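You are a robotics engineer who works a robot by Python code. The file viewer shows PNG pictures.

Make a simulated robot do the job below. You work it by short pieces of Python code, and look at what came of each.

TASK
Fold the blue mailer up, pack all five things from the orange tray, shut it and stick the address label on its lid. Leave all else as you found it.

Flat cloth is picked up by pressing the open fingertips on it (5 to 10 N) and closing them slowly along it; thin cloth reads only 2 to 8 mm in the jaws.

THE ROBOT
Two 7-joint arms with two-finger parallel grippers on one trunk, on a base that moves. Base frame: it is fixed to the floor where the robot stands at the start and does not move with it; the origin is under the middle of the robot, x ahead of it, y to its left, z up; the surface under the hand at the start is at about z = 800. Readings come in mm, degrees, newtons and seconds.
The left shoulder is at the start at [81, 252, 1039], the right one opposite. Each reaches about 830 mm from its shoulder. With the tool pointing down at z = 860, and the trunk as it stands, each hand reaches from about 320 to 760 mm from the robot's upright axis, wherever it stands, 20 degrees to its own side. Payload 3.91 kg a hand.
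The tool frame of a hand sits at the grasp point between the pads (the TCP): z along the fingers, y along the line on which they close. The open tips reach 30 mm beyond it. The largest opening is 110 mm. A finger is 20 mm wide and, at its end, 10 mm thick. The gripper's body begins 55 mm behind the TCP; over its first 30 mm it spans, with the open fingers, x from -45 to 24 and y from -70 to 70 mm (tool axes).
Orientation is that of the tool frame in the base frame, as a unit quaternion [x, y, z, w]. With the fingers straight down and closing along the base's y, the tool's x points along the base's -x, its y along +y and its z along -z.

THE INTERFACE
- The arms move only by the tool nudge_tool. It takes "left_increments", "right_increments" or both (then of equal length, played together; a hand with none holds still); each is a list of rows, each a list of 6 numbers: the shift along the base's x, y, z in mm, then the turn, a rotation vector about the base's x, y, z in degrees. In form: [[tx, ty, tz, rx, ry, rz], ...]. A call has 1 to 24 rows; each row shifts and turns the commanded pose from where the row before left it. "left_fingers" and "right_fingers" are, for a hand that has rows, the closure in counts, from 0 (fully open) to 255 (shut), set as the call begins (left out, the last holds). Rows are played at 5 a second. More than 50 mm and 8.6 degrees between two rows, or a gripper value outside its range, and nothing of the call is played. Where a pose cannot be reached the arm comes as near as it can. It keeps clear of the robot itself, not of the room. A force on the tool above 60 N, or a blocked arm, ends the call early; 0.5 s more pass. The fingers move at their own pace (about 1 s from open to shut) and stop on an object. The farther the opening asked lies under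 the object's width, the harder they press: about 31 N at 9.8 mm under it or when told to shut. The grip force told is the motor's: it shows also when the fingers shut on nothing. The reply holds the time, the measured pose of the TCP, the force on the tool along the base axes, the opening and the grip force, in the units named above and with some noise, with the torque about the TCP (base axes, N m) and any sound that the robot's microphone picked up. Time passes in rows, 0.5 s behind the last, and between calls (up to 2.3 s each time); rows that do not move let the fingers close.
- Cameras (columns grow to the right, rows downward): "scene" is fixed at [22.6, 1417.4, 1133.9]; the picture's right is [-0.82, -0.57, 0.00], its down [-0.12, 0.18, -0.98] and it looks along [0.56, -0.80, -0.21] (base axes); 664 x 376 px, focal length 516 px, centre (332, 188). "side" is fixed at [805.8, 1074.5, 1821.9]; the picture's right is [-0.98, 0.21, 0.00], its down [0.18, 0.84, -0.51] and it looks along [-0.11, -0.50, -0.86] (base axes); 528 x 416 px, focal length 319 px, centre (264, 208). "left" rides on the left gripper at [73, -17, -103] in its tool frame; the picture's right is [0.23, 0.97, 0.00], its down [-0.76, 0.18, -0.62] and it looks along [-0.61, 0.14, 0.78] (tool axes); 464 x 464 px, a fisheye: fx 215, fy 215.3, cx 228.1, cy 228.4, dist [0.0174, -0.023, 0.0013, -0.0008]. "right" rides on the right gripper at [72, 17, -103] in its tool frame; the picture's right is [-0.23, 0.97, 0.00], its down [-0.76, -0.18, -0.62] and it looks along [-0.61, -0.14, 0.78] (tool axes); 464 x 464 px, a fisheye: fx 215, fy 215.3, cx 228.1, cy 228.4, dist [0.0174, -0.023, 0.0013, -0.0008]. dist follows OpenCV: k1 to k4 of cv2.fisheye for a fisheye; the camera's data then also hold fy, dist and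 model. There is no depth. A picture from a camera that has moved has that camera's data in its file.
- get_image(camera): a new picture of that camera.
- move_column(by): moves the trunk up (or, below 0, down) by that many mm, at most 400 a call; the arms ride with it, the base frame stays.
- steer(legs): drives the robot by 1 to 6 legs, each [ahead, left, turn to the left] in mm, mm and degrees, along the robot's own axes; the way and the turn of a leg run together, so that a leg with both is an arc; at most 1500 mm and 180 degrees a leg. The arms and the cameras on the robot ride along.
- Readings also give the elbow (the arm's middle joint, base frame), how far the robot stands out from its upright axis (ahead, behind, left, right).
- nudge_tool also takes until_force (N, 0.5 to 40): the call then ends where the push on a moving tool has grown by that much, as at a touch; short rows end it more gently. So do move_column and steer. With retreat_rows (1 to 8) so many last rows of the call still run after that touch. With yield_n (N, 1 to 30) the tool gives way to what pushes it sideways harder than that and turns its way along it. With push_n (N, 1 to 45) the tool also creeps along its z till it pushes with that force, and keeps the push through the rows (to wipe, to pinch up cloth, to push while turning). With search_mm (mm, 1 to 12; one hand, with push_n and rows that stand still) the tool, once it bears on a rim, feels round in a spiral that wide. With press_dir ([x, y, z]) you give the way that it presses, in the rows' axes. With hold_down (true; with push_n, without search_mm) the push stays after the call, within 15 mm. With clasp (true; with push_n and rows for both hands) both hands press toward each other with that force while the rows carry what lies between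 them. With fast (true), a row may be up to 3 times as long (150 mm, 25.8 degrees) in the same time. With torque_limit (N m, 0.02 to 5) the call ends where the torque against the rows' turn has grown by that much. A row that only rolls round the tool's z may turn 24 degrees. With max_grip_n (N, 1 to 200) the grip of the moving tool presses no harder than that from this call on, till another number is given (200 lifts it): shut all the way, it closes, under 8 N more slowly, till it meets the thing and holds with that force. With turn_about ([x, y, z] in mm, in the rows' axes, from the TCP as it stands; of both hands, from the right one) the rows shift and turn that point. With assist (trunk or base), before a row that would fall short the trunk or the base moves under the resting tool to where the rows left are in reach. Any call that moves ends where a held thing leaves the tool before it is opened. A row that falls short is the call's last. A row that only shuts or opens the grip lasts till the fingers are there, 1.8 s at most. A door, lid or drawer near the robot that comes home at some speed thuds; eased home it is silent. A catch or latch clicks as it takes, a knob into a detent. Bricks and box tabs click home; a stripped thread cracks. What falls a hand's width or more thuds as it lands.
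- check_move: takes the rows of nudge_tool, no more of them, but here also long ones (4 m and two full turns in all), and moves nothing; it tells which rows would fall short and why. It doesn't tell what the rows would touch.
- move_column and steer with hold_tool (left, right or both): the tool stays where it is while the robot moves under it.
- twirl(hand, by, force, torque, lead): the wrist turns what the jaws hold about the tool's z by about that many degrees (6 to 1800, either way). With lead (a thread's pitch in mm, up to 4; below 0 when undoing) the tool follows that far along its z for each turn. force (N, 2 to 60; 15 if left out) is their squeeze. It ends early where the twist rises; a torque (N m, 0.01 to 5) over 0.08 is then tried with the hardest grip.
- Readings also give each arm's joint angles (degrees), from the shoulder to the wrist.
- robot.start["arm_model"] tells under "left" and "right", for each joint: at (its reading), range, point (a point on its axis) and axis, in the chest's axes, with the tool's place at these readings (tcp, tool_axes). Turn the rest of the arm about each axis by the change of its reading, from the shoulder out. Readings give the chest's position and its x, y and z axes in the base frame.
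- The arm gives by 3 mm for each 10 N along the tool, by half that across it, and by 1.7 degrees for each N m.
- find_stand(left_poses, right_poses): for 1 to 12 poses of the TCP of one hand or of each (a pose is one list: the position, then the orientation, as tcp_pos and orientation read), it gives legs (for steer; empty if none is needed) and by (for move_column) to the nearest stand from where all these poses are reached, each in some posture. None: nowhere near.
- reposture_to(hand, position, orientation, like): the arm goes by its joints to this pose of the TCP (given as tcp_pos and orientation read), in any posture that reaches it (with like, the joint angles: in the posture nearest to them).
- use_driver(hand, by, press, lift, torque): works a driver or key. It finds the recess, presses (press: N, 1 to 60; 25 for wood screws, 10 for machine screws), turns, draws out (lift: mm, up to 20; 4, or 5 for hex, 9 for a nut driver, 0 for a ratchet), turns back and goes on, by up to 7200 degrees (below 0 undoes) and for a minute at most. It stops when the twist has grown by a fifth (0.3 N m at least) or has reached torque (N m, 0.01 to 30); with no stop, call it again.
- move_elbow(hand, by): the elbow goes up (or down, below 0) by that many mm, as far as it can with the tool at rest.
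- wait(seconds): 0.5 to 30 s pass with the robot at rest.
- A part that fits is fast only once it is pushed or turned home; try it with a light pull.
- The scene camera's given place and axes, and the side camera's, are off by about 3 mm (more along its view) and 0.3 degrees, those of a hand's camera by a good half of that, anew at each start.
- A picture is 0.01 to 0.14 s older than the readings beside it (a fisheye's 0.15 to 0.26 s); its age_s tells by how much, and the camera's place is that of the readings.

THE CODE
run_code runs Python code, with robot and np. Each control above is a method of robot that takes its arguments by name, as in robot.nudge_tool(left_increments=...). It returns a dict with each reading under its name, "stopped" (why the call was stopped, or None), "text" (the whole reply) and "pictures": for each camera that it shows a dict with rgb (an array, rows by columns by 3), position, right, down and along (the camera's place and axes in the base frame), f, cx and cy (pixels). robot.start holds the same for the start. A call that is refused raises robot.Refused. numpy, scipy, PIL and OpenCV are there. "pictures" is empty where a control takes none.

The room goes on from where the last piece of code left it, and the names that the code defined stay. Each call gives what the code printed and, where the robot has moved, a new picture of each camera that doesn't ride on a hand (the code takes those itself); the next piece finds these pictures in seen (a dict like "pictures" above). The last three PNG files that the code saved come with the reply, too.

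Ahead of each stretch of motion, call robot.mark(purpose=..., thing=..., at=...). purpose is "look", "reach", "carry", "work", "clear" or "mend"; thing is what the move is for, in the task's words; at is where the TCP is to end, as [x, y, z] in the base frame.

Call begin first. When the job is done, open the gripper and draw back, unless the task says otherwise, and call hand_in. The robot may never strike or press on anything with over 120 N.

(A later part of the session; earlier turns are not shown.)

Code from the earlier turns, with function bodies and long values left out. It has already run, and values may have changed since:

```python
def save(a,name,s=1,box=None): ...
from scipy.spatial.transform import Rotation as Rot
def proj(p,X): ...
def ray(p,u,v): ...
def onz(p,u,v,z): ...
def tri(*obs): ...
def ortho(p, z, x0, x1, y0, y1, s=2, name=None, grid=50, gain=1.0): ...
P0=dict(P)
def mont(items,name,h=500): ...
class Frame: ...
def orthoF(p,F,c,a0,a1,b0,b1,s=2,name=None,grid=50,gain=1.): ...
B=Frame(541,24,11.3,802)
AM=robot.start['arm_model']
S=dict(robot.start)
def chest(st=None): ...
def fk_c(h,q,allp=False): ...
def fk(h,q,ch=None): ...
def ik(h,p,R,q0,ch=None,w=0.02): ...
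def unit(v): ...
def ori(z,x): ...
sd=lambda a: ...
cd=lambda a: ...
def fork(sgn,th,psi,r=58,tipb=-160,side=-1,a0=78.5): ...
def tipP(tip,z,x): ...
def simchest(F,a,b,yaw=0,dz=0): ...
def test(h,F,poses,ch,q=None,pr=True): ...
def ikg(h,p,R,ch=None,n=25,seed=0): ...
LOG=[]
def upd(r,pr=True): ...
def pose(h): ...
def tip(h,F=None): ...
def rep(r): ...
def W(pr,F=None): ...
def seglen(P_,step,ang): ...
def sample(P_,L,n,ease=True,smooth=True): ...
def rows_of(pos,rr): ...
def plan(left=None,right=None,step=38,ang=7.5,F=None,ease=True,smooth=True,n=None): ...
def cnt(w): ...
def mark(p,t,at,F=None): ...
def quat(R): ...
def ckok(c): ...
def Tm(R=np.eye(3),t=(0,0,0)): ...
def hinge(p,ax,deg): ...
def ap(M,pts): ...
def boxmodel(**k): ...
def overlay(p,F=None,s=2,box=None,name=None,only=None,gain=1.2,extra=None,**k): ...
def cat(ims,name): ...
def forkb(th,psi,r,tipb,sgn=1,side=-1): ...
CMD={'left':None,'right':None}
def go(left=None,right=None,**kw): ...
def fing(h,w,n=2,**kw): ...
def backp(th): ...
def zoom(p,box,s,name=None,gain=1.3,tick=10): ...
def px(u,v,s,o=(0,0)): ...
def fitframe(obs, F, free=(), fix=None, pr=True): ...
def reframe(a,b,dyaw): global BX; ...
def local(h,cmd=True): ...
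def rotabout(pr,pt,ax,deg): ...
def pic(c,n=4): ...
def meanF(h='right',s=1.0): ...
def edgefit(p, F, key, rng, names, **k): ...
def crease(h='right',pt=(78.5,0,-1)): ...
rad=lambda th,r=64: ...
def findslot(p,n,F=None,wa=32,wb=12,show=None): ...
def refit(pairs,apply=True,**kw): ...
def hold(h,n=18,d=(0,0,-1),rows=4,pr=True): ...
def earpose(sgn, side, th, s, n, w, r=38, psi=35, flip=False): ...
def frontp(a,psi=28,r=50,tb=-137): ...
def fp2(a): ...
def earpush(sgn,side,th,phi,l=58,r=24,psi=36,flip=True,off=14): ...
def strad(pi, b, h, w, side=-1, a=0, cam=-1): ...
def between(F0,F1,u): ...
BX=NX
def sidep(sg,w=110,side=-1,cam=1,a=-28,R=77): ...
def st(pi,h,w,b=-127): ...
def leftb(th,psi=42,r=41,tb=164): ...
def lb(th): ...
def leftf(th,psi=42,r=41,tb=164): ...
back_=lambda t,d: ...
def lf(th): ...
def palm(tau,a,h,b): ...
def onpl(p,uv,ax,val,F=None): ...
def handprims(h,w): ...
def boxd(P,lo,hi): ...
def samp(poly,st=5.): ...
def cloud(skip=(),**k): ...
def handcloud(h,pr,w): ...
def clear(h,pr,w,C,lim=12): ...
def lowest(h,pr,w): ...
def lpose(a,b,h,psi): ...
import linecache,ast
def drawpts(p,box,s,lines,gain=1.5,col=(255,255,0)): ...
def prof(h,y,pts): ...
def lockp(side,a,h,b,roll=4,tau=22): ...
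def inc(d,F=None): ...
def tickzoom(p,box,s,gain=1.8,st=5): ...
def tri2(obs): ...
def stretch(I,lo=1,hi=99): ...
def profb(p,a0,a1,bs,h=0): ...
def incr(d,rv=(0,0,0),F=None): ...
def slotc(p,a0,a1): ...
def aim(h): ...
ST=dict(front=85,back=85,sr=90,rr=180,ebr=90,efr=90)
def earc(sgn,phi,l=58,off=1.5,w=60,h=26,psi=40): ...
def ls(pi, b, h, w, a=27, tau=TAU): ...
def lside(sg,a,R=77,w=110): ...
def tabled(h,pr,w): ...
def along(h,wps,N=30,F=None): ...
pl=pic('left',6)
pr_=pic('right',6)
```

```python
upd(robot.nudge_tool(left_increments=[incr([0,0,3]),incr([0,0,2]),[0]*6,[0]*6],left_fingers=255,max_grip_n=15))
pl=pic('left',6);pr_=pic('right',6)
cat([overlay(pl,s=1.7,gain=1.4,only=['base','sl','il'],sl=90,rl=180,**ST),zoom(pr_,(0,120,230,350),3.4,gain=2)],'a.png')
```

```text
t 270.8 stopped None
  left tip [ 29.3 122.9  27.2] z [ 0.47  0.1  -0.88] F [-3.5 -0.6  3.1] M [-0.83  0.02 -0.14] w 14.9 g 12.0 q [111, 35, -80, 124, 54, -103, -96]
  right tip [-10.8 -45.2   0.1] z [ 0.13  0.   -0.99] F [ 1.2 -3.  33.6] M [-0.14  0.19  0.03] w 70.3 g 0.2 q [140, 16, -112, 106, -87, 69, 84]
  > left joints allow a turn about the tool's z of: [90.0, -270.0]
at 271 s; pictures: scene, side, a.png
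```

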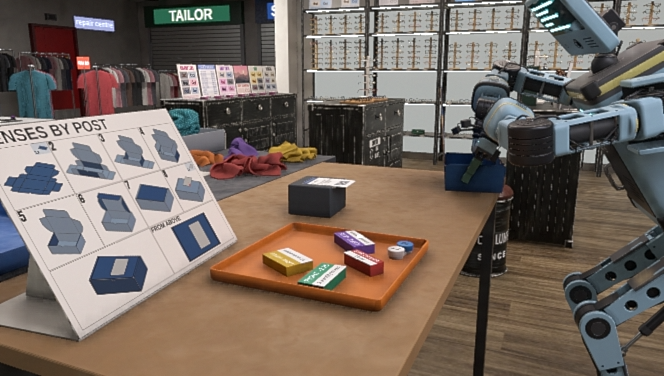

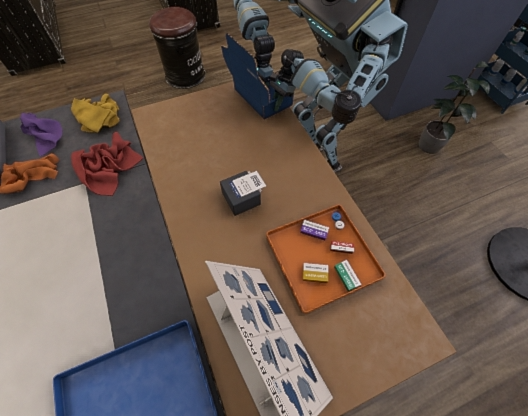

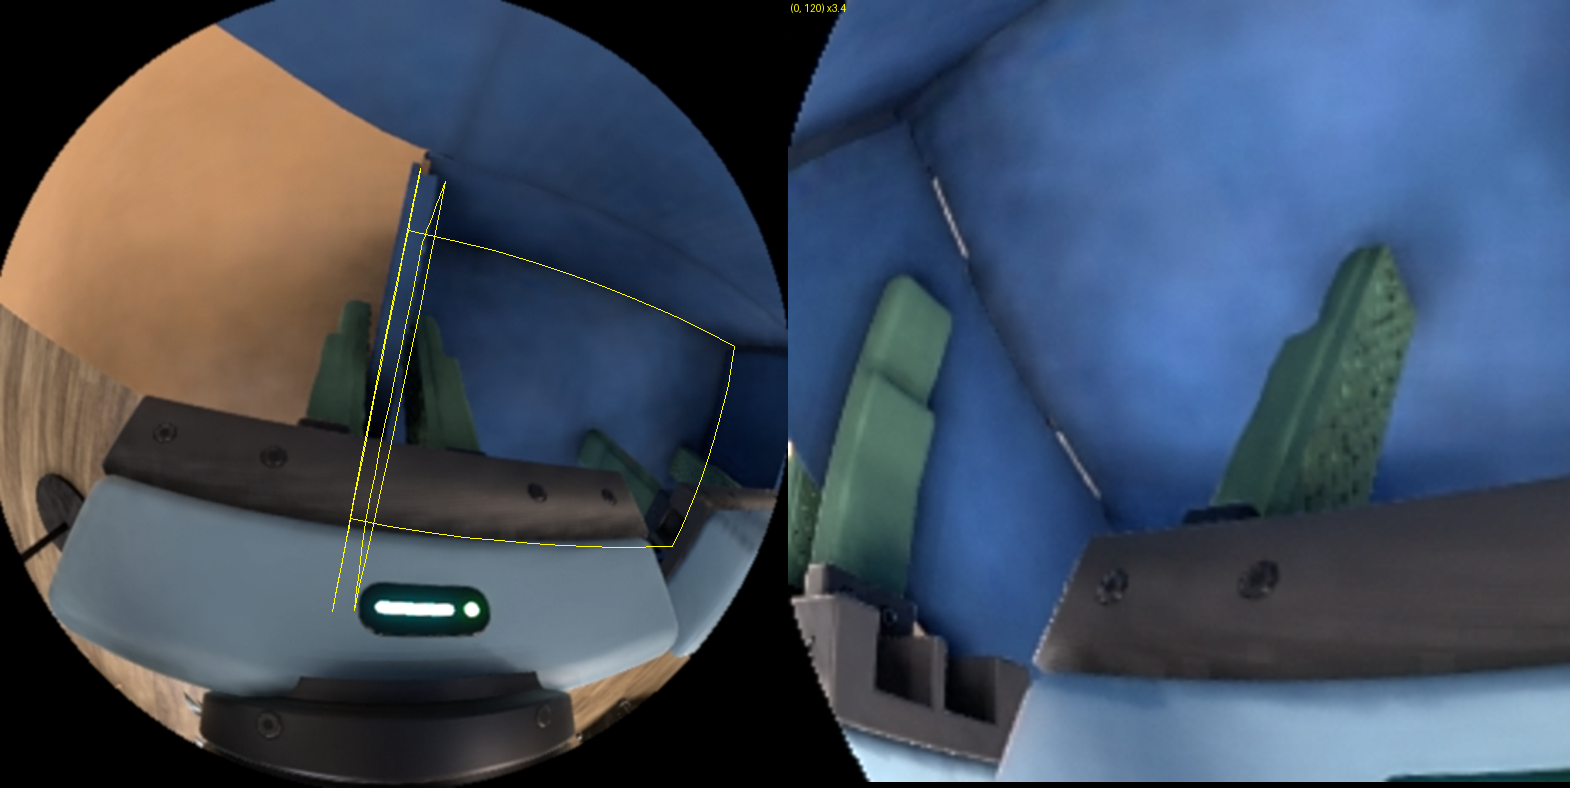

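```python
d=BX.d(unit([0.08,0.17,-1]))
upd(robot.nudge_tool(left_increments=[incr([0,1.5,0])]+[[0]*6]*11,left_fingers=255,max_grip_n=8,push_n=36,press_dir=[float(x) for x in d]));CMD['left']=None
pl=pic('left',6);pr_=pic('right',8)
cat([zoom(pl,(160,40,330,270),3.4,gain=1.6),zoom(pr_,(0,120,230,350),3.4,gain=2)],'a.png')
```

```text
t 273.4 stopped None
  left tip [ 28.8 124.5  14.6] z [ 0.46  0.09 -0.89] F [ -5.8 -10.3  34.6] M [-0.46  1.19  0.16] w 14.8 g 8.9 q [110, 36, -81, 123, 54, -101, -96]
  right tip [-10.9 -45.1   0.3] z [ 0.14  0.   -0.99] F [ 3.9  0.7 31.3] M [-0.25  0.06 -0.02] w 70.3 g 0.3 q [140, 16, -112, 106, -87, 68, 85]
  > left joints allow a turn about the tool's z of: [100.0, -280.0]
  > heard: click, click
at 273 s; pictures: scene, side, a.png
```

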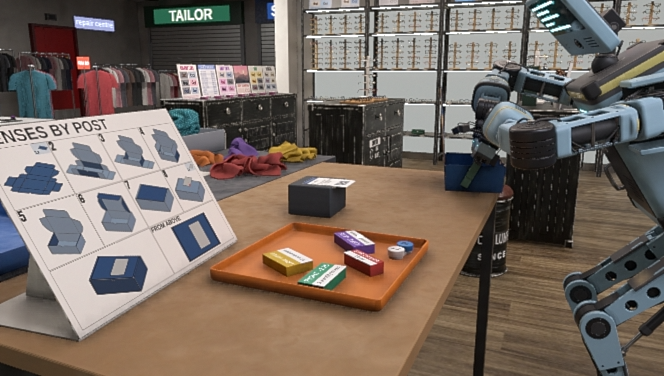

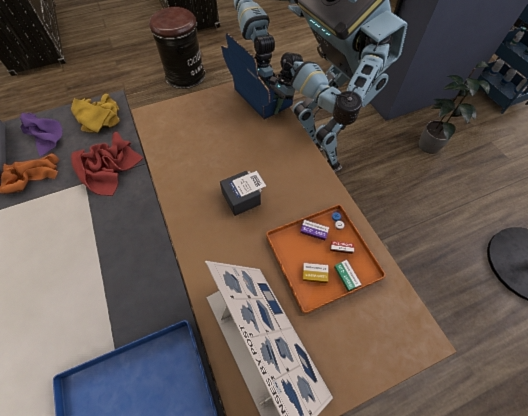

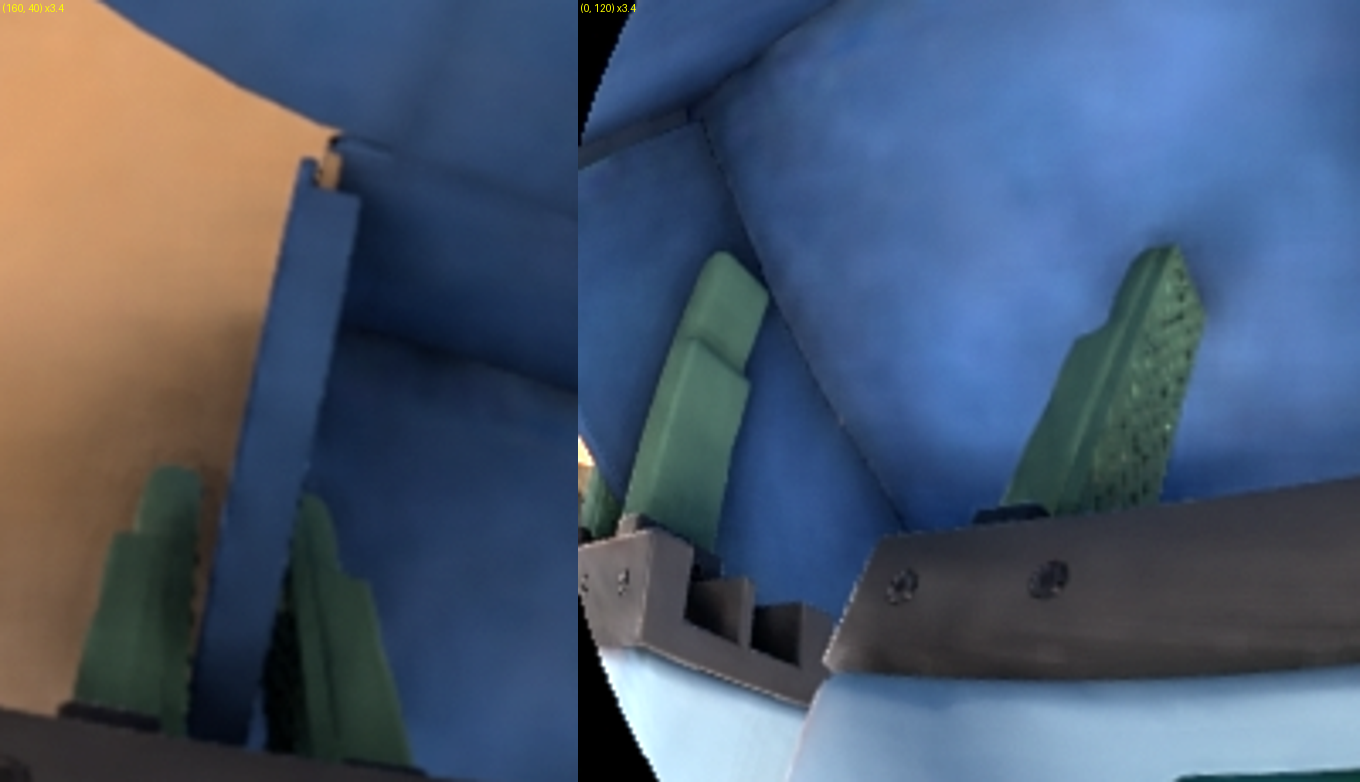

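```python
Pf={c:pic(c,16) for c in ['scene','side']}
print(B.l(BX.o),BX.yaw-B.yaw,B.l([*S['robot x, y, heading'][:2],802]),S['robot x, y, heading'])
a=orthoF(Pf['side'],B,20,-130,330,180,900,s=2.2,gain=1.1);a.save('a.png')
b=orthoF(P0['left'],B,20,-130,330,180,900,s=2.2,gain=1.1);b.save('b.png')
cat([tickzoom(Pf['scene'],(275,160,375,230),9,gain=1.1,st=10),tickzoom(Pf['side'],(210,160,280,225),10,gain=1.1,st=10)],'c.png')
```

```text
[ -12.01851291 -143.21047241    0.8       ] 11.7 [-492.19265717 -226.34451226    0.        ] [102.7, -294.4, 19.3]
at 273 s; pictures: a.png, b.png, c.png
```

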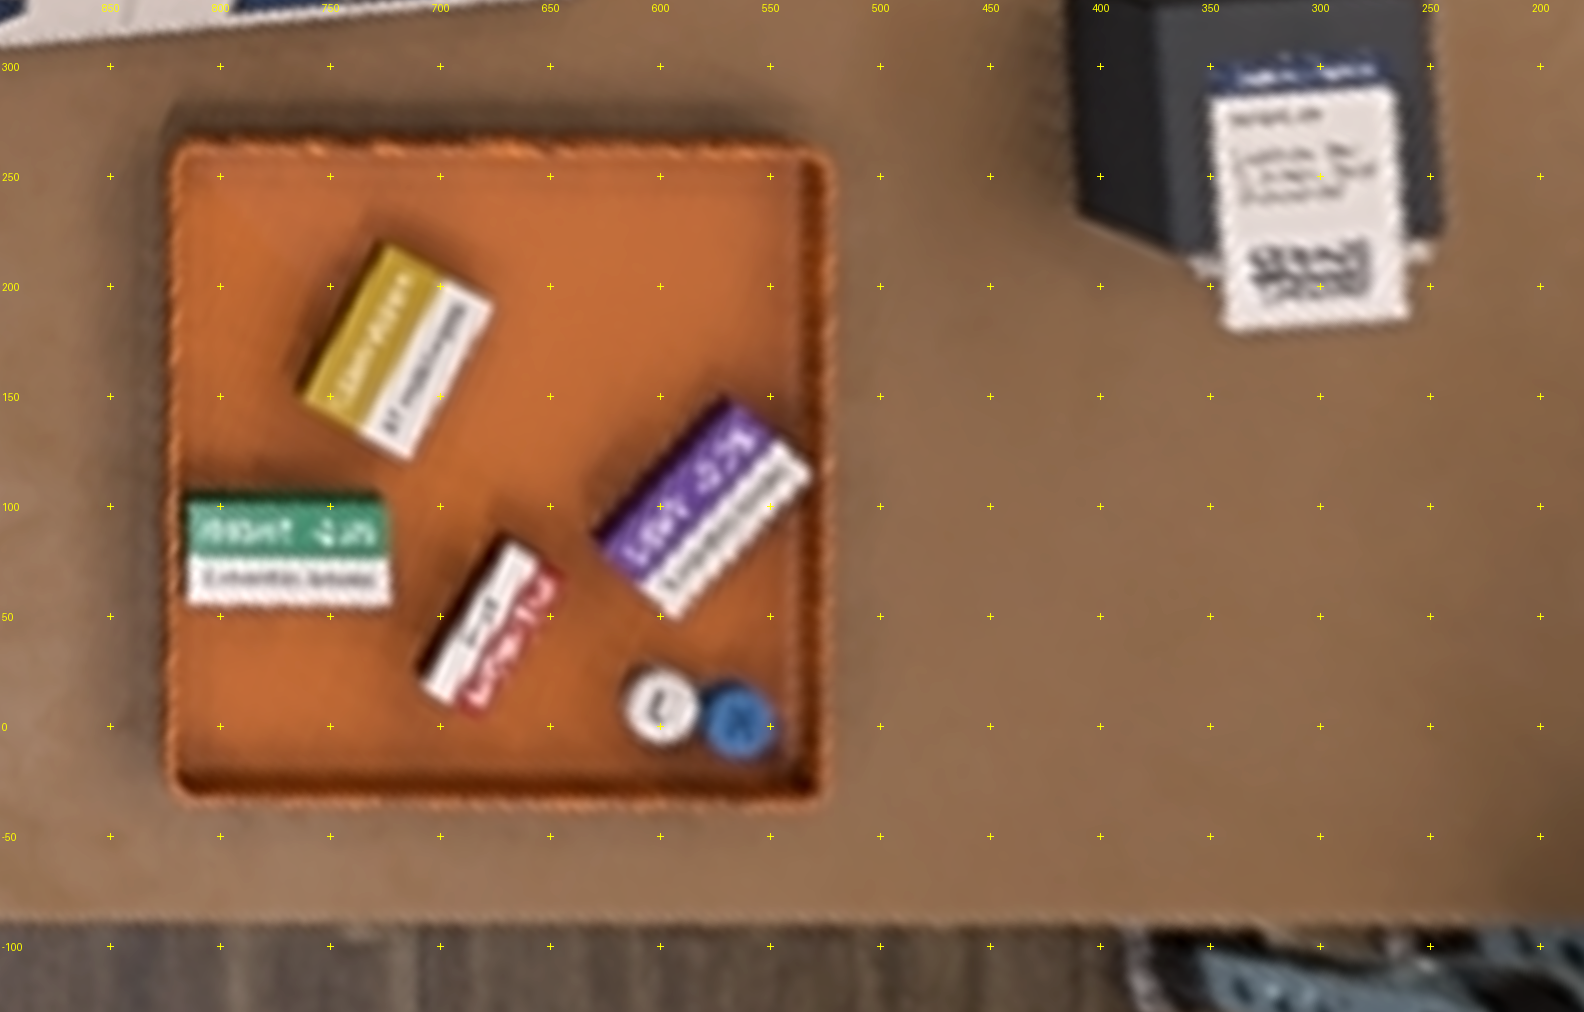

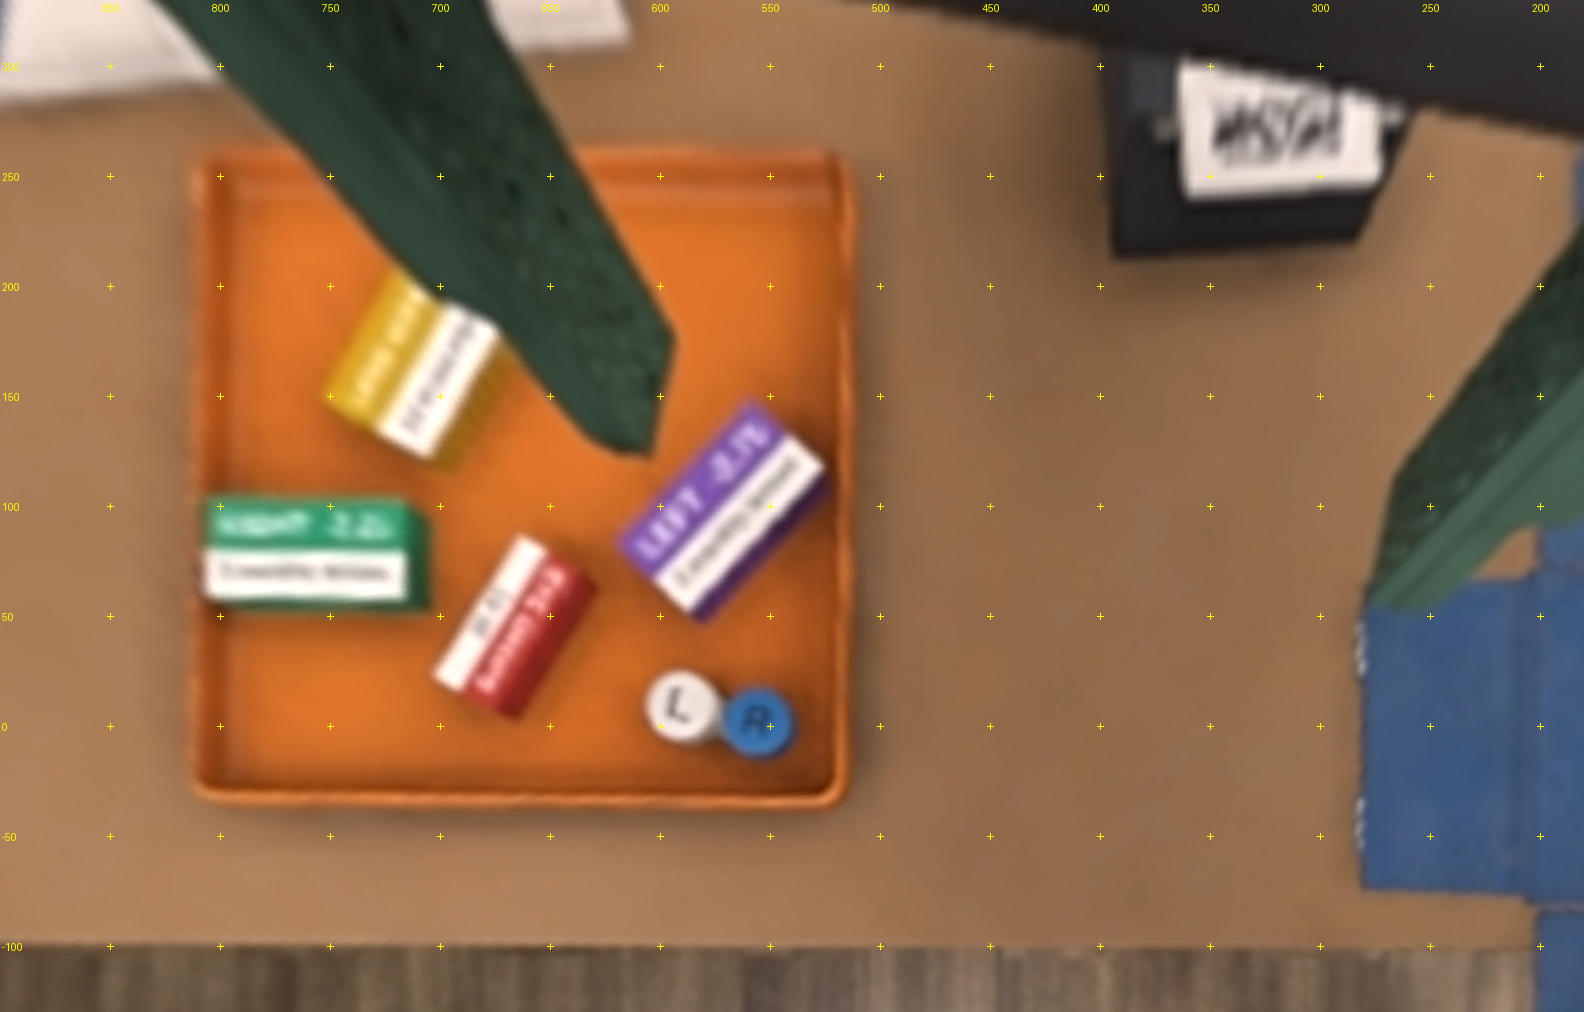

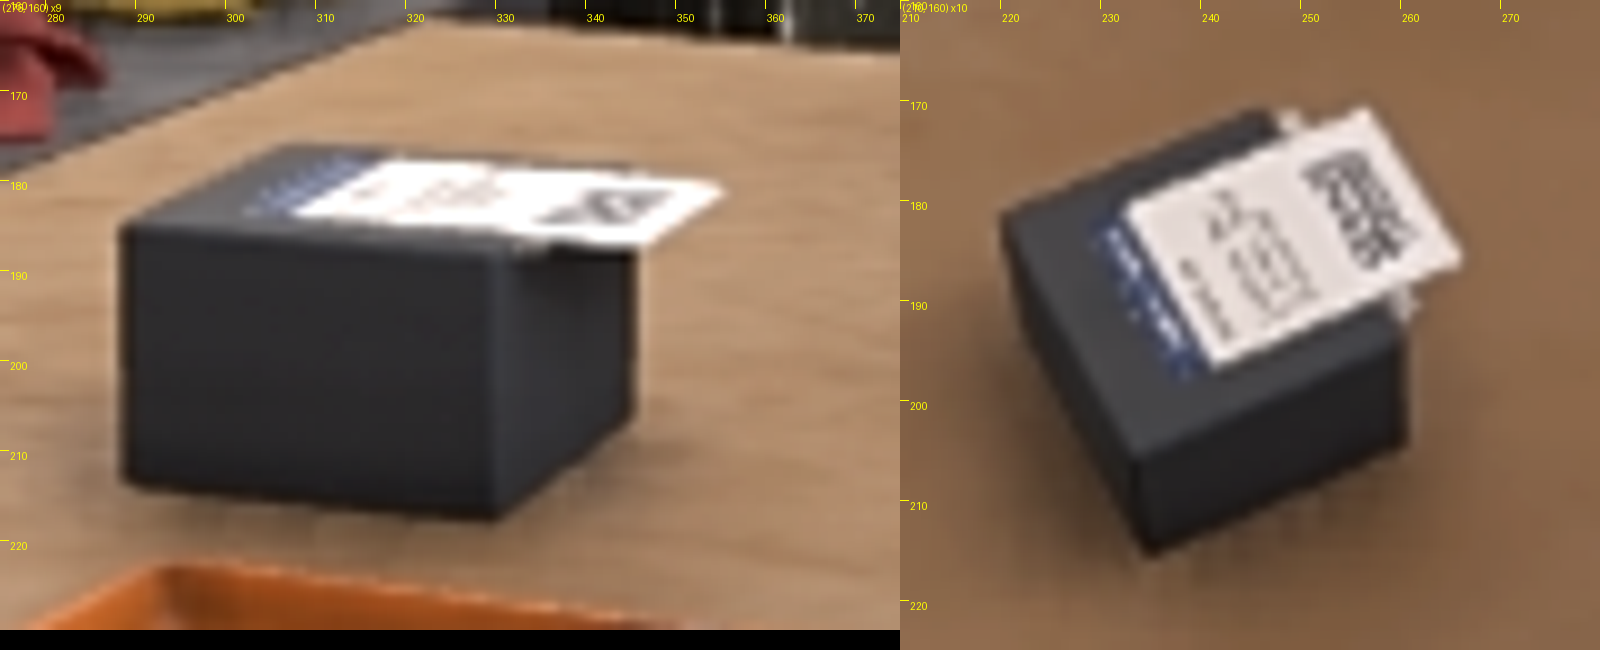

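```python
for n,us,ud in [('FL',(347,187.3),(266.3,186)),('FR',(355.7,181.2),(256.5,170.5)),('BL',(301.5,183.5),(238,198)),('BR',(312,177.5),(228.8,182)),('blk top FL',(330,187.8),(260.5,193)),('blk top BL',(288,185),(233.5,205.5)),('blk bot FL',(330,218),(261,204.5)),('blk bot BL',(288.3,213.7),(235,215.7))]:
    print(n,B.l(tri2([(Pf['scene'],us),(Pf['side'],ud)])).round(1))
print({h:[j['range'] for j in robot.start['arm_model'][h]['joints']] if 'joints' in robot.start['arm_model'][h] else robot.start['arm_model'][h].keys() for h in['left','right']})
print(S['stands out'],S['trunk travel left (down, up)'])
```

```text
FL [195.1 375.3  72.4]
FR [201.5 297.4  72.2]
BL [308.2 383.9  73.8]
BR [315.2 307.6  74.5]
blk top FL [227.7 396.4  73.3]
blk top BL [333.4 405.5  72.2]
blk bot FL [227.3 399.5   1.1]
blk bot BL [333.9 405.9   1.4]
{'left': dict_keys(['at', 'range', 'point', 'axis', 'slides', 'tcp', 'tool_axes']), 'right': dict_keys(['at', 'range', 'point', 'axis', 'slides', 'tcp', 'tool_axes'])}
[559.0, 317.0, 486.0, 380.0] [-302.0, 212.0]
at 273 s; pictures: none, as the robot has not moved
```

```python
print(np.array(AM['left']['range']).round(0).tolist(),np.array(AM['right']['range']).round(0).tolist(),np.array(robot.start['chest axes']).round(2))
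def down(a,b,h,yaw,tilt=0,tdir=0):
    # fingers down; yaw 0: camera toward -a, jaws along b.  tilt: fingers lean toward direction tdir
    R=Rot.from_euler('z',yaw,degrees=True).as_matrix()@ori([0,0,-1],[-1,0,0])
    R=Rot.from_rotvec(np.radians(tilt)*np.array([sd(tdir),-cd(tdir),0])).as_matrix()@R
    return np.array([a,b,h],float)-30*R[:,2],R
def lidax(th,back=85):
    H=np.array([78.5+75*cd(back),0,-1.4+75*sd(back)]);es=np.array([-sd(th),0,cd(th)]);en=np.array([-cd(th),0,-sd(th)]);return H,es,en
def dpinch(side,th,phi,s=106,d=46,tl=40,back=85):
    H,es,en=lidax(th,back);ed=np.array([0,side,0.])*cd(phi)+en*sd(phi)
    return tipP(H+[0,side*112,0]+s*es+d*ed,-es*cd(tl)-ed*sd(tl),ed)
ITEM={'green':(80,762,-90),'case':(6,580,-101),'purple':(97,578,-40),'yellow':(170,715,-30),'red':(47,672,-29)}
PLACE={'green':(-39,55,-90),'case':(-46,-55,-90),'purple':(24,-72,0),'yellow':(32,-1,0),'red':(32,68,0)}
def toF(pr,F0,F1): return F1.l(F0.w(pr[0])),F1.R.T@F0.R@pr[1]
def trial(bb,ra,rb,yaw=0,dz=0,pr=True):
    o=B.w([-8,bb,0]);X=Frame(o[0],o[1],B.yaw,802.8);ch=simchest(B,ra,rb,yaw,dz);res=[]
    q=np.array([100,30,-70,105,85,-84,-12.])
    for k in ITEM:
        for nm,F,t in((k,B,down(*ITEM[k][:2],6,ITEM[k][2],12,0)),('>',X,down(*PLACE[k][:2],4,PLACE[k][2],8,0))):
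            q,e=ik('left',F.w(t[0]),F.R@t[1],q,ch);res.append((nm,round(e,1),q.round(0).astype(int).tolist()))
    for h,sd_ in(('left',1),('right',-1)):
        q=np.array([100,50,-60,110,100,-70,-40.])*(1 if sd_==1 else np.array([1,1,1,1,-1,-1,-1]))
        if sd_==-1:q=np.array([140,40,-120,110,-100,70,40.])
        for th,ph in((-5,0),(-5,45),(-5,92),(25,92),(50,92)):
            t=dpinch(sd_,th,ph);q,e=ik(h,X.w(t[0]),X.R@t[1],q,ch);res.append((h[0]+str((th,ph)),round(e,1),q.round(0).astype(int).tolist()))
    for r in res:
        if pr or r[1]>1: print(r)
trial(240,-470,350)
```

```text
[[-66.0, 170.0], [-23.0, 147.0], [-147.0, 147.0], [2.0, 144.0], [-164.0, 164.0], [-115.0, 115.0], [-172.0, 172.0]] [[-66.0, 170.0], [-23.0, 147.0], [-147.0, 147.0], [2.0, 144.0], [-164.0, 164.0], [-115.0, 115.0], [-172.0, 172.0]] [[ 0.83  0.   -0.55]
 [ 0.    1.    0.  ]
 [ 0.55  0.    0.83]]
('green', np.float64(0.0), [104, 68, -68, 101, 77, -85, -58])
('>', np.float64(0.0), [109, 4, -79, 106, 70, -105, 6])
('case', np.float64(0.0), [107, 54, -73, 125, 72, -94, -33])
('>', np.float64(0.0), [110, -14, -80, 85, 67, -102, 5])
('purple', np.float64(0.0), [103, 44, -65, 105, 68, -96, 14])
('>', np.float64(0.0), [106, -20, -71, 65, 55, -104, 77])
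('yellow', np.float64(0.0), [103, 48, -59, 81, 68, -92, -3])
('>', np.float64(0.0), [101, -9, -66, 81, 53, -110, 77])
('red', np.float64(0.0), [90, 60, -51, 115, 70, -97, 18])
('>', np.float64(0.0), [98, 2, -63, 94, 55, -114, 77])
('l(-5, 0)', np.float64(0.0), [117, 30, -61, 87, 108, -84, -30])
('l(-5, 45)', np.float64(0.0), [118, 32, -61, 115, 78, -84, 36])
('l(-5, 92)', np.float64(0.0), [127, 11, -71, 110, 64, -112, 91])
('l(25, 92)', np.float64(0.0), [138, 6, -98, 133, 43, -114, 122])
('l(50, 92)', np.float64(10.5), [157, -22, -129, 133, 46, -114, 165])
('r(-5, 0)', np.float64(0.0), [150, 55, -111, 81, -37, 81, 114])
('r(-5, 45)', np.float64(13.7), [169, 67, -124, 113, -61, 56, 171])
('r(-5, 92)', np.float64(153.8), [169, 60, -134, 109, -43, 42, 171])
('r(25, 92)', np.float64(61.0), [2, 146, 40, 143, 55, -67, 119])
('r(50, 92)', np.float64(51.7), [-65, 134, 46, 143, -51, -114, 110])
at 273 s; pictures: none, as the robot has not moved
```

```python
def dpinch(side,th,phi,s=106,d=46,tl=40,back=85,flip=False):
    H,es,en=lidax(th,back);ed=np.array([0,side,0.])*cd(phi)+en*sd(phi)
    return tipP(H+[0,side*112,0]+s*es+d*ed,-es*cd(tl)-ed*sd(tl),-ed if flip else ed)
def seqtest(h,X,ch,poses,q0):
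    q=np.array(q0,float);o=[]
    for t in poses:
        q,e=ik(h,X.w(t[0]),X.R@t[1],q,ch);o.append('%4.1f %s'%(e,q.round(0).astype(int).tolist()))
    return o
TP=((-5,0),(-5,45),(-5,92),(25,92),(50,92))
for ra,rb,bb,ba in((-470,340,300,-8),(-550,300,300,-8)):
    o=B.w([ba,bb,0]);X=Frame(o[0],o[1],B.yaw,802.8);ch=simchest(B,ra,rb)
    print(ra,rb,bb)
    print('L',*seqtest('left',X,ch,[dpinch(1,*x,tl=16) for x in TP],[117,30,-61,87,90,-84,-20]),sep='\n  ')
    print('Lflip',*seqtest('left',X,ch,[dpinch(1,*x,tl=35,flip=True) for x in TP[::-1]],[60,30,-10,130,60,-60,-100]),sep='\n  ')
    print('R',*seqtest('right',X,ch,[dpinch(-1,*x,tl=35,flip=True) for x in TP],[130,40,-80,100,-90,80,0]),sep='\n  ')
```

```text
-470 340 300
L
   0.0 [124, 28, -63, 83, 101, -106, -30]
   0.0 [126, 31, -65, 100, 95, -103, 26]
   0.0 [131, 22, -71, 100, 90, -109, 80]
   0.0 [128, 25, -77, 134, 63, -110, 103]
  13.2 [141, 10, -111, 143, 41, -114, 135]
Lflip
   3.7 [51, 12, -66, 143, -56, -92, -134]
   0.7 [56, -19, -41, 142, -42, -114, -171]
  78.6 [68, -22, -25, 127, -30, -114, -171]
   0.0 [98, 22, -29, 115, 69, -114, -158]
  96.8 [106, 30, -39, 104, 90, -103, -171]
R
   0.0 [122, 47, -66, 86, -63, 92, -43]
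   0.0 [124, 55, -66, 116, -85, 81, 18]
   0.0 [133, 39, -74, 122, -103, 102, 82]
  30.6 [125, 34, -82, 143, -135, 114, 100]
  45.6 [156, -11, -144, 143, -138, 114, 171]
-550 300 300
L
   0.0 [128, 21, -65, 56, 94, -109, -50]
   0.0 [126, 29, -64, 81, 89, -104, 8]
   0.0 [128, 22, -68, 85, 82, -109, 62]
   0.0 [121, 32, -71, 124, 55, -104, 83]
   0.0 [113, 34, -89, 140, 15, -106, 95]
Lflip
   0.0 [58, 22, -54, 139, -37, -86, -127]
   0.0 [71, 2, -33, 134, -13, -114, -152]
  54.8 [81, -22, -10, 109, -25, -114, -171]
   0.1 [104, 29, -35, 97, 72, -104, -171]
  133.9 [134, 45, -85, 102, 90, -64, -171]
R
   0.0 [125, 30, -67, 60, -69, 96, -52]
   0.0 [124, 41, -67, 97, -90, 82, 12]
   0.0 [130, 28, -74, 103, -110, 100, 72]
   0.0 [122, 33, -84, 134, -147, 103, 93]
   0.0 [150, 8, -140, 139, -163, 109, 148]
at 273 s; pictures: none, as the robot has not moved
```

```python
def fwd(a,b,h,pit,cam=1,yaw=0):
    Rz=Rot.from_euler('z',yaw,degrees=True).as_matrix();R=Rz@ori([cd(pit),0,-sd(pit)],[0,cam,0]);return np.array([a,b,h],float)-30*R[:,2],R
ra,rb,bb,ba=-535,335,300,-5
o=B.w([ba,bb,0]);X=Frame(o[0],o[1],B.yaw,802.8);ch=simchest(B,ra,rb)
TP=((-5,0),(-5,45),(-5,92),(20,92),(42,92))
print('L',*seqtest('left',X,ch,[dpinch(1,*x,tl=16) for x in TP]+[fwd(-20,20,230,80),fwd(-20,20,130,65)],[117,30,-61,87,90,-84,-20]),sep='\n  ')
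print('R',*seqtest('right',X,ch,[dpinch(-1,*x,tl=32,flip=True) for x in TP],[130,40,-80,100,-90,80,0]),sep='\n  ')
ps=[]
for k in ITEM: ps+=[toF(down(*ITEM[k][:2],6,ITEM[k][2],12,0),B,X),down(*PLACE[k][:2],4,PLACE[k][2],8,0)]
print('pack',*seqtest('left',X,ch,ps,[100,30,-70,105,85,-84,-12.]),sep='\n  ')
for h,q0 in(('left',[100,30,-70,105,85,-84,-12.]),('right',[130,40,-80,100,-90,80,0])):
    print('label',h,*seqtest(h,X,ch,[toF(fwd(218,338,72,35,yaw=4.5),B,X),fwd(-35,-10,90,35),fwd(-35,-10,90,15)],q0),sep='\n  ')
```

```text
L
   0.0 [127, 20, -65, 60, 95, -107, -45]
   0.0 [126, 25, -65, 83, 89, -103, 13]
   0.0 [129, 18, -69, 85, 82, -109, 67]
   0.0 [124, 26, -72, 118, 62, -105, 85]
   0.0 [120, 27, -86, 135, 32, -108, 98]
   0.0 [134, 5, -65, 84, 88, -114, -12]
   0.0 [125, 11, -75, 105, 69, -105, -1]
R
   0.0 [125, 34, -68, 64, -69, 98, -53]
   0.0 [125, 46, -68, 98, -86, 84, 10]
   0.0 [131, 34, -74, 105, -105, 99, 70]
   0.0 [125, 40, -79, 134, -134, 99, 88]
   8.1 [141, 32, -120, 143, -163, 102, 121]
pack
   0.0 [108, 58, -70, 83, 77, -85, -67]
   0.0 [110, 17, -77, 104, 71, -101, -7]
   0.0 [108, 51, -73, 111, 72, -91, -43]
   0.0 [111, -2, -78, 88, 69, -101, -5]
   0.0 [107, 39, -67, 87, 68, -93, 4]
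   0.0 [108, -10, -69, 67, 58, -102, 69]
   0.0 [109, 37, -62, 57, 67, -88, -15]
   0.0 [103, 1, -64, 79, 56, -106, 66]
   0.0 [96, 53, -54, 99, 68, -95, 8]
   0.0 [100, 11, -61, 89, 57, -109, 64]
label
  left
   0.0 [119, 6, -90, 70, 32, -72, -11]
   0.0 [119, 5, -90, 119, 33, -111, 13]
   0.0 [127, -1, -109, 121, 20, -114, 29]
label
  right
   0.0 [127, 8, -102, 74, -139, 60, -9]
   0.0 [132, 19, -101, 133, -140, 101, 23]
   0.0 [131, 12, -115, 135, -163, 113, 32]
at 273 s; pictures: none, as the robot has not moved
```

```python
CMD['left']=W(lockp(1,30,-1,129.6,roll=7,tau=28),BX)
t=lockp(1,27,24,120,roll=0,tau=26)
mark('reach','blue mailer',t[0])
go(left=[lockp(1,28,18,124,roll=5,tau=27),t],lw=19,max_grip_n=40,step=10,ang=3)
```

```text
t 274.7 stopped None
  left tip [ 31.5 122.4  24.7] z [ 0.44  0.01 -0.9 ] F [-0.5  1.1  0.2] M [0. 0. 0.] w 18.7 g 0.0 q [109, 38, -77, 124, 56, -98, -96]
  right tip [-10.9 -45.1   0.1] z [ 0.13  0.   -0.99] F [ 0.8 -0.4 32.7] M [-0.23  0.17 -0.04] w 70.3 g 0.6 q [140, 16, -112, 106, -86, 69, 84]
  > left joints allow a turn about the tool's z of: [80.0, -280.0]
at 275 s; pictures: scene, side
```

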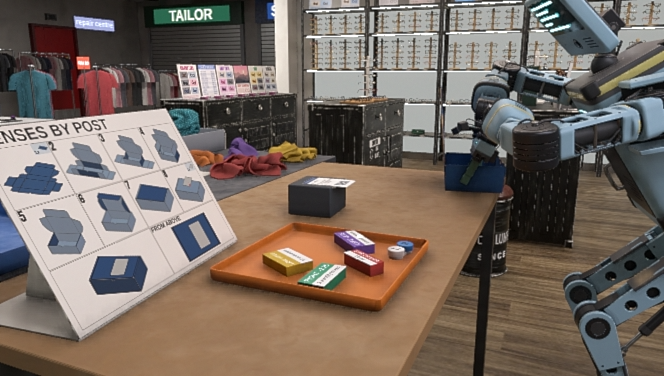

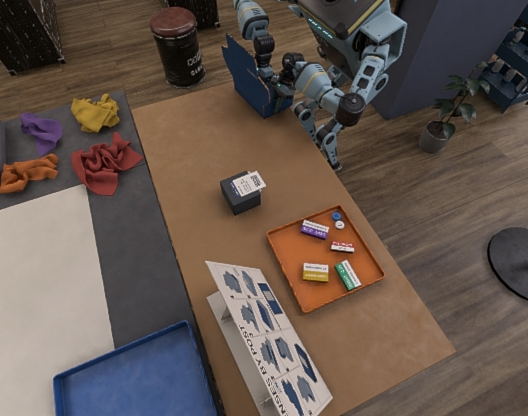

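```python
CMD['left']=None;p_,R_=pose('right');CMD['right']=(p_+[0,0,-15],R_)
mark('clear','blue mailer',lockp(-1,-14,110,-45,roll=0,tau=10)[0])
l0=local('left',False)
go(left=[(l0[0]+[0,-1.8,0],l0[1])],right=[lockp(-1,-12,40,-45,roll=0,tau=8),lockp(-1,-14,105,-45,roll=0,tau=12)],lw=0,max_grip_n=12,step=30)
pr_=pic('right',16)
cat([zoom(pr_,(0,0,464,464),1.9,gain=1.7),stretch(orthoF(pr_,BX,0,-95,95,-140,140,s=3.5,grid=0))],'a.png')
```

```text
t 276.8 stopped None
  left tip [ 28.2 118.4  23.7] z [ 0.44  0.01 -0.9 ] F [ 0.4  0.2 -0.2] M [-0.06  0.02 -0.01] w 9.6 g 10.9 q [109, 37, -77, 124, 56, -99, -95]
  right tip [-12.1 -45.7 105.4] z [ 0.2   0.   -0.98] F [-0.4 -0.4  0. ] M [-0.02  0.02 -0.04] w 70.4 g 0.0 q [150, 18, -105, 109, -80, 76, 83]
  > left joints allow a turn about the tool's z of: [90.0, -280.0]
  > right joints allow a turn about the tool's z of: [90.0, -250.0]
at 277 s; pictures: scene, side, a.png
```

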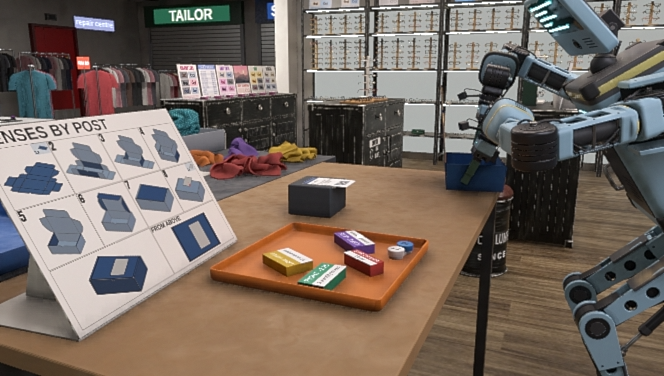

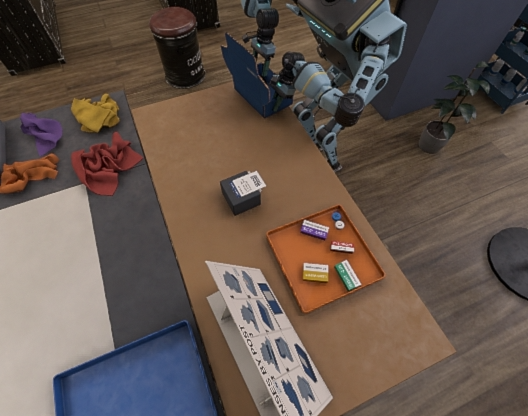

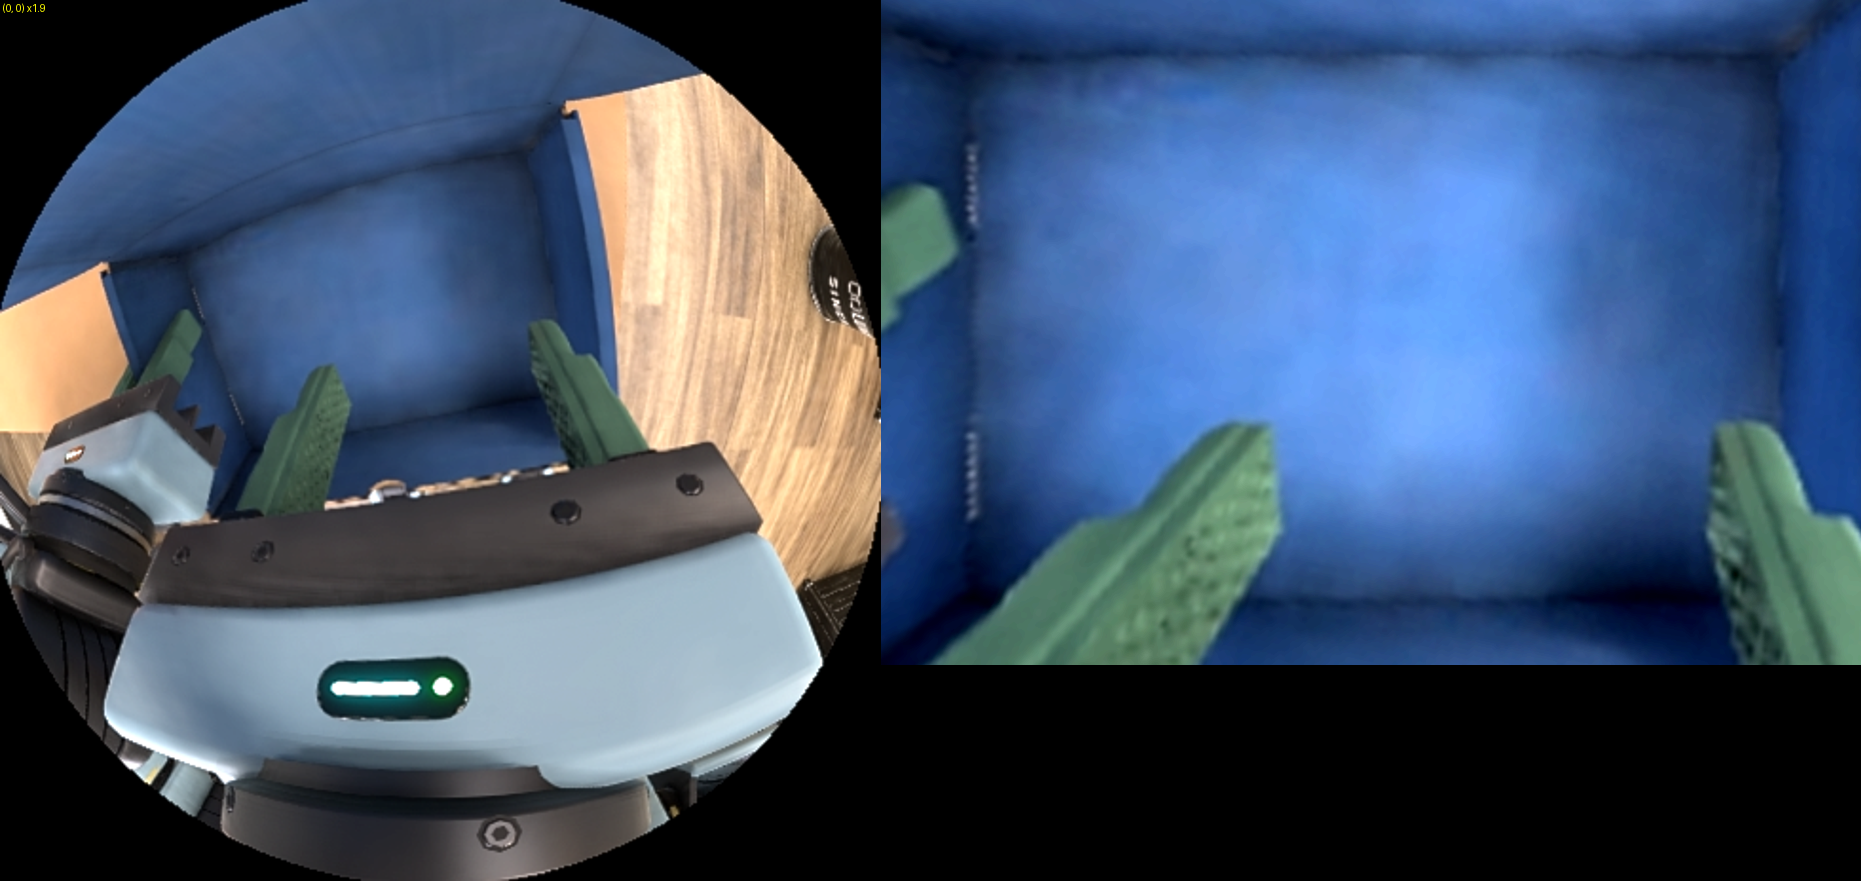

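```python
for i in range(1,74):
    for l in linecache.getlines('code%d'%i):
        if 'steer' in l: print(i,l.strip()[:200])
print([ [l for l in t.split('\n') if l.startswith('robot x')][0] for t in LOG][::12])
rx,ry,rh=S['robot x, y, heading'];Rr=Frame(rx,ry,rh,802.8);o=Rr.w([530,-35,0]);XI=Frame(o[0],o[1],rh,802.8)
t=dpinch(-1,-5,0,tl=32,flip=True);rest=toF((t[0]+[-50,-105,35],t[1]),XI,BX)
print(rest[0].round(0))
l0=local('left')
C=cloud(sl=90,rl=180,efl=90,ebl=90,**ST)
RW=[lockp(-1,-14,150,-90,roll=0,tau=10),rest]
for x in along('right',RW,12): print(clear('right',x,50,C,25),end=' ')
go(left=[(l0[0]+[0,0,25],l0[1])],right=RW,dry=True)
```

```text
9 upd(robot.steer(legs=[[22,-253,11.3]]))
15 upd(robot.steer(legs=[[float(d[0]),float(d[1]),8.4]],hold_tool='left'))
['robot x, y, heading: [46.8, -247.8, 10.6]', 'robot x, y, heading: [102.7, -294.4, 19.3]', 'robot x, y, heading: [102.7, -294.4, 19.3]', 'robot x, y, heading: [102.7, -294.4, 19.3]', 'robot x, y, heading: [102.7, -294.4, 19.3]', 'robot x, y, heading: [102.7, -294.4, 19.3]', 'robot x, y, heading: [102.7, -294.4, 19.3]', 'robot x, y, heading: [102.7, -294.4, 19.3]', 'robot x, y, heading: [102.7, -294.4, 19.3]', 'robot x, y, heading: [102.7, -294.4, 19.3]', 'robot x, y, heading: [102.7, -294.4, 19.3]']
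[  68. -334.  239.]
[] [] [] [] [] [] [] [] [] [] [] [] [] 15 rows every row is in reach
at 277 s; pictures: scene, side
```

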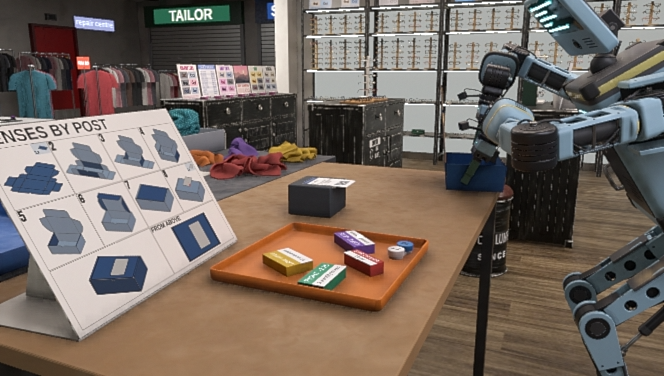

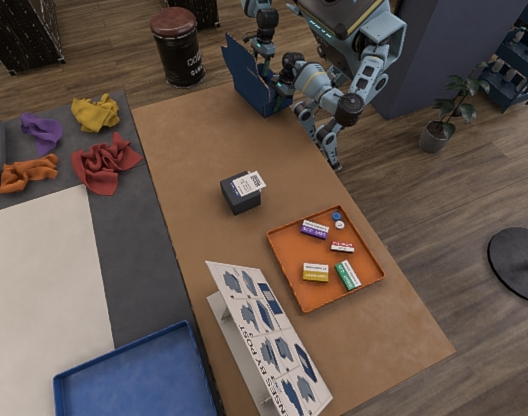

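```python
GR=local('left',False)
o=B.w([-5,300,0]);X=Frame(o[0],o[1],B.yaw,802.8)
mark('carry','blue mailer',GR[0],F=X)
go(left=[(l0[0]+[0,0,25],l0[1])],right=RW,rw=50)
ps=pic('scene',4);zoom(ps,(425,100,545,215),6,name='a.png',gain=1.5);
```

```text
t 280.3 stopped None
  left tip [ 28.8 119.4  49.4] z [ 0.44  0.   -0.9 ] F [-0.4 -0.1 -0.3] M [ 0.1   0.04 -0.02] w 9.6 g 11.4 q [111, 37, -75, 124, 59, -100, -95]
  right tip [  65.6 -319.2  213.8] z [-0.04  0.53 -0.85] F [-0.3  1.3 -0.7] M [-0.02  0.01 -0.02] w 50.4 g 0.0 q [138, 50, -85, 70, -55, 99, -60]
  > left joints allow a turn about the tool's z of: [80.0, -280.0]
  > right joints allow a turn about the tool's z of: [250.0, -110.0]
at 280 s; pictures: scene, side, a.png
```

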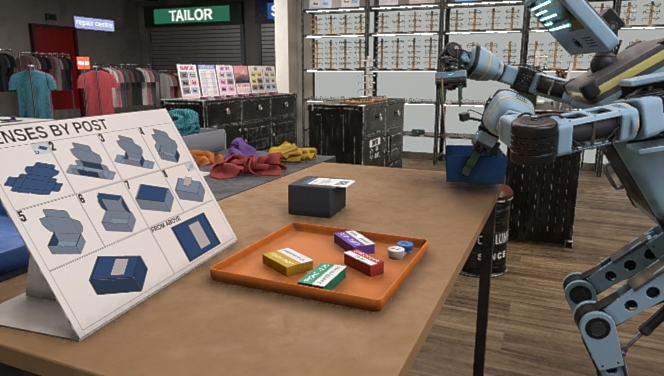

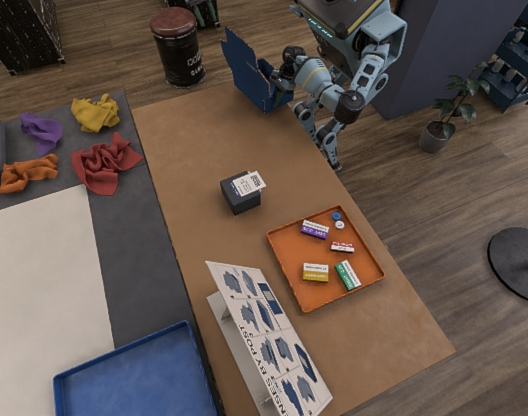

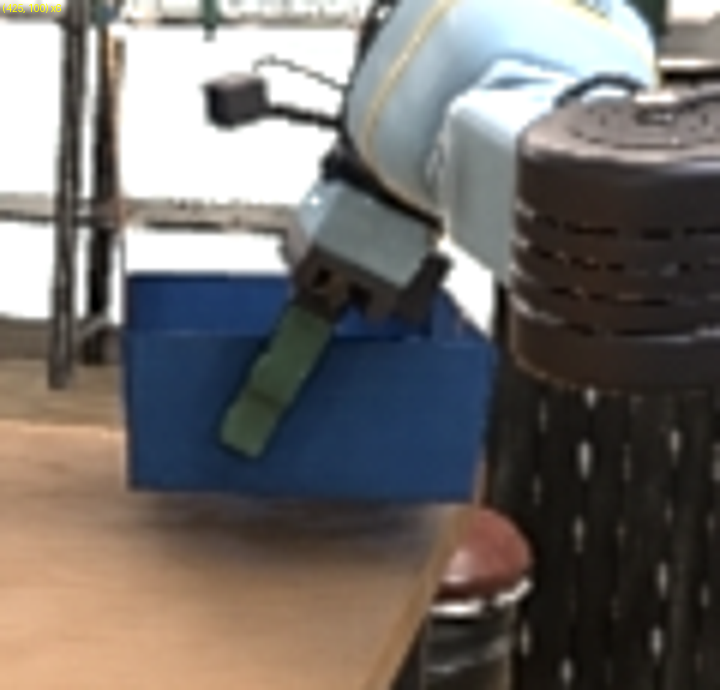

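```python
def leg(ra,rb,yaw):
    rx,ry,rh=S['robot x, y, heading'];g=B.w([ra,rb,0])[:2]-[rx,ry];dh=B.yaw+yaw-rh;m=rh+dh/2
    return [float(g[0]*cd(m)+g[1]*sd(m)),float(-g[0]*sd(m)+g[1]*cd(m)),float(dh)]
L_=leg(-540,335,0);print(L_)
upd(robot.steer(legs=[L_]))
for h in CMD: CMD[h]=None
print(S['robot x, y, heading'],B.l([*S['robot x, y, heading'][:2],802]))
p_,R_=pose('left');Rb=R_@GR[1].T;ob=p_-Rb@GR[0];print('box at',B.l(ob).round(1),np.degrees(Rot.from_matrix(B.R.T@Rb).as_rotvec()).round(1))
```

```text
[-8.533472816995442, 563.3119768960087, -8.0]
t 285.7 stopped None
  left tip [103.8 599.9  48. ] z [ 0.44 -0.05 -0.9 ] F [-0.5 -0.1 -0.7] M [ 0.11 -0.06  0.02] w 9.6 g 11.3 q [111, 37, -75, 124, 59, -100, -95]
  right tip [ 80.2 160.5 214. ] z [ 0.03  0.53 -0.85] F [-0.3  0.4  0.6] M [ 0.01  0.02 -0.02] w 50.4 g 0.0 q [138, 50, -85, 71, -55, 99, -60]
[-52.4, 239.0, 11.2] [-539.76831737  327.10659358    0.        ]
box at [-52.1 345.2  25.3] [-0.1 -0.   3.9]
at 286 s; pictures: scene, side
```

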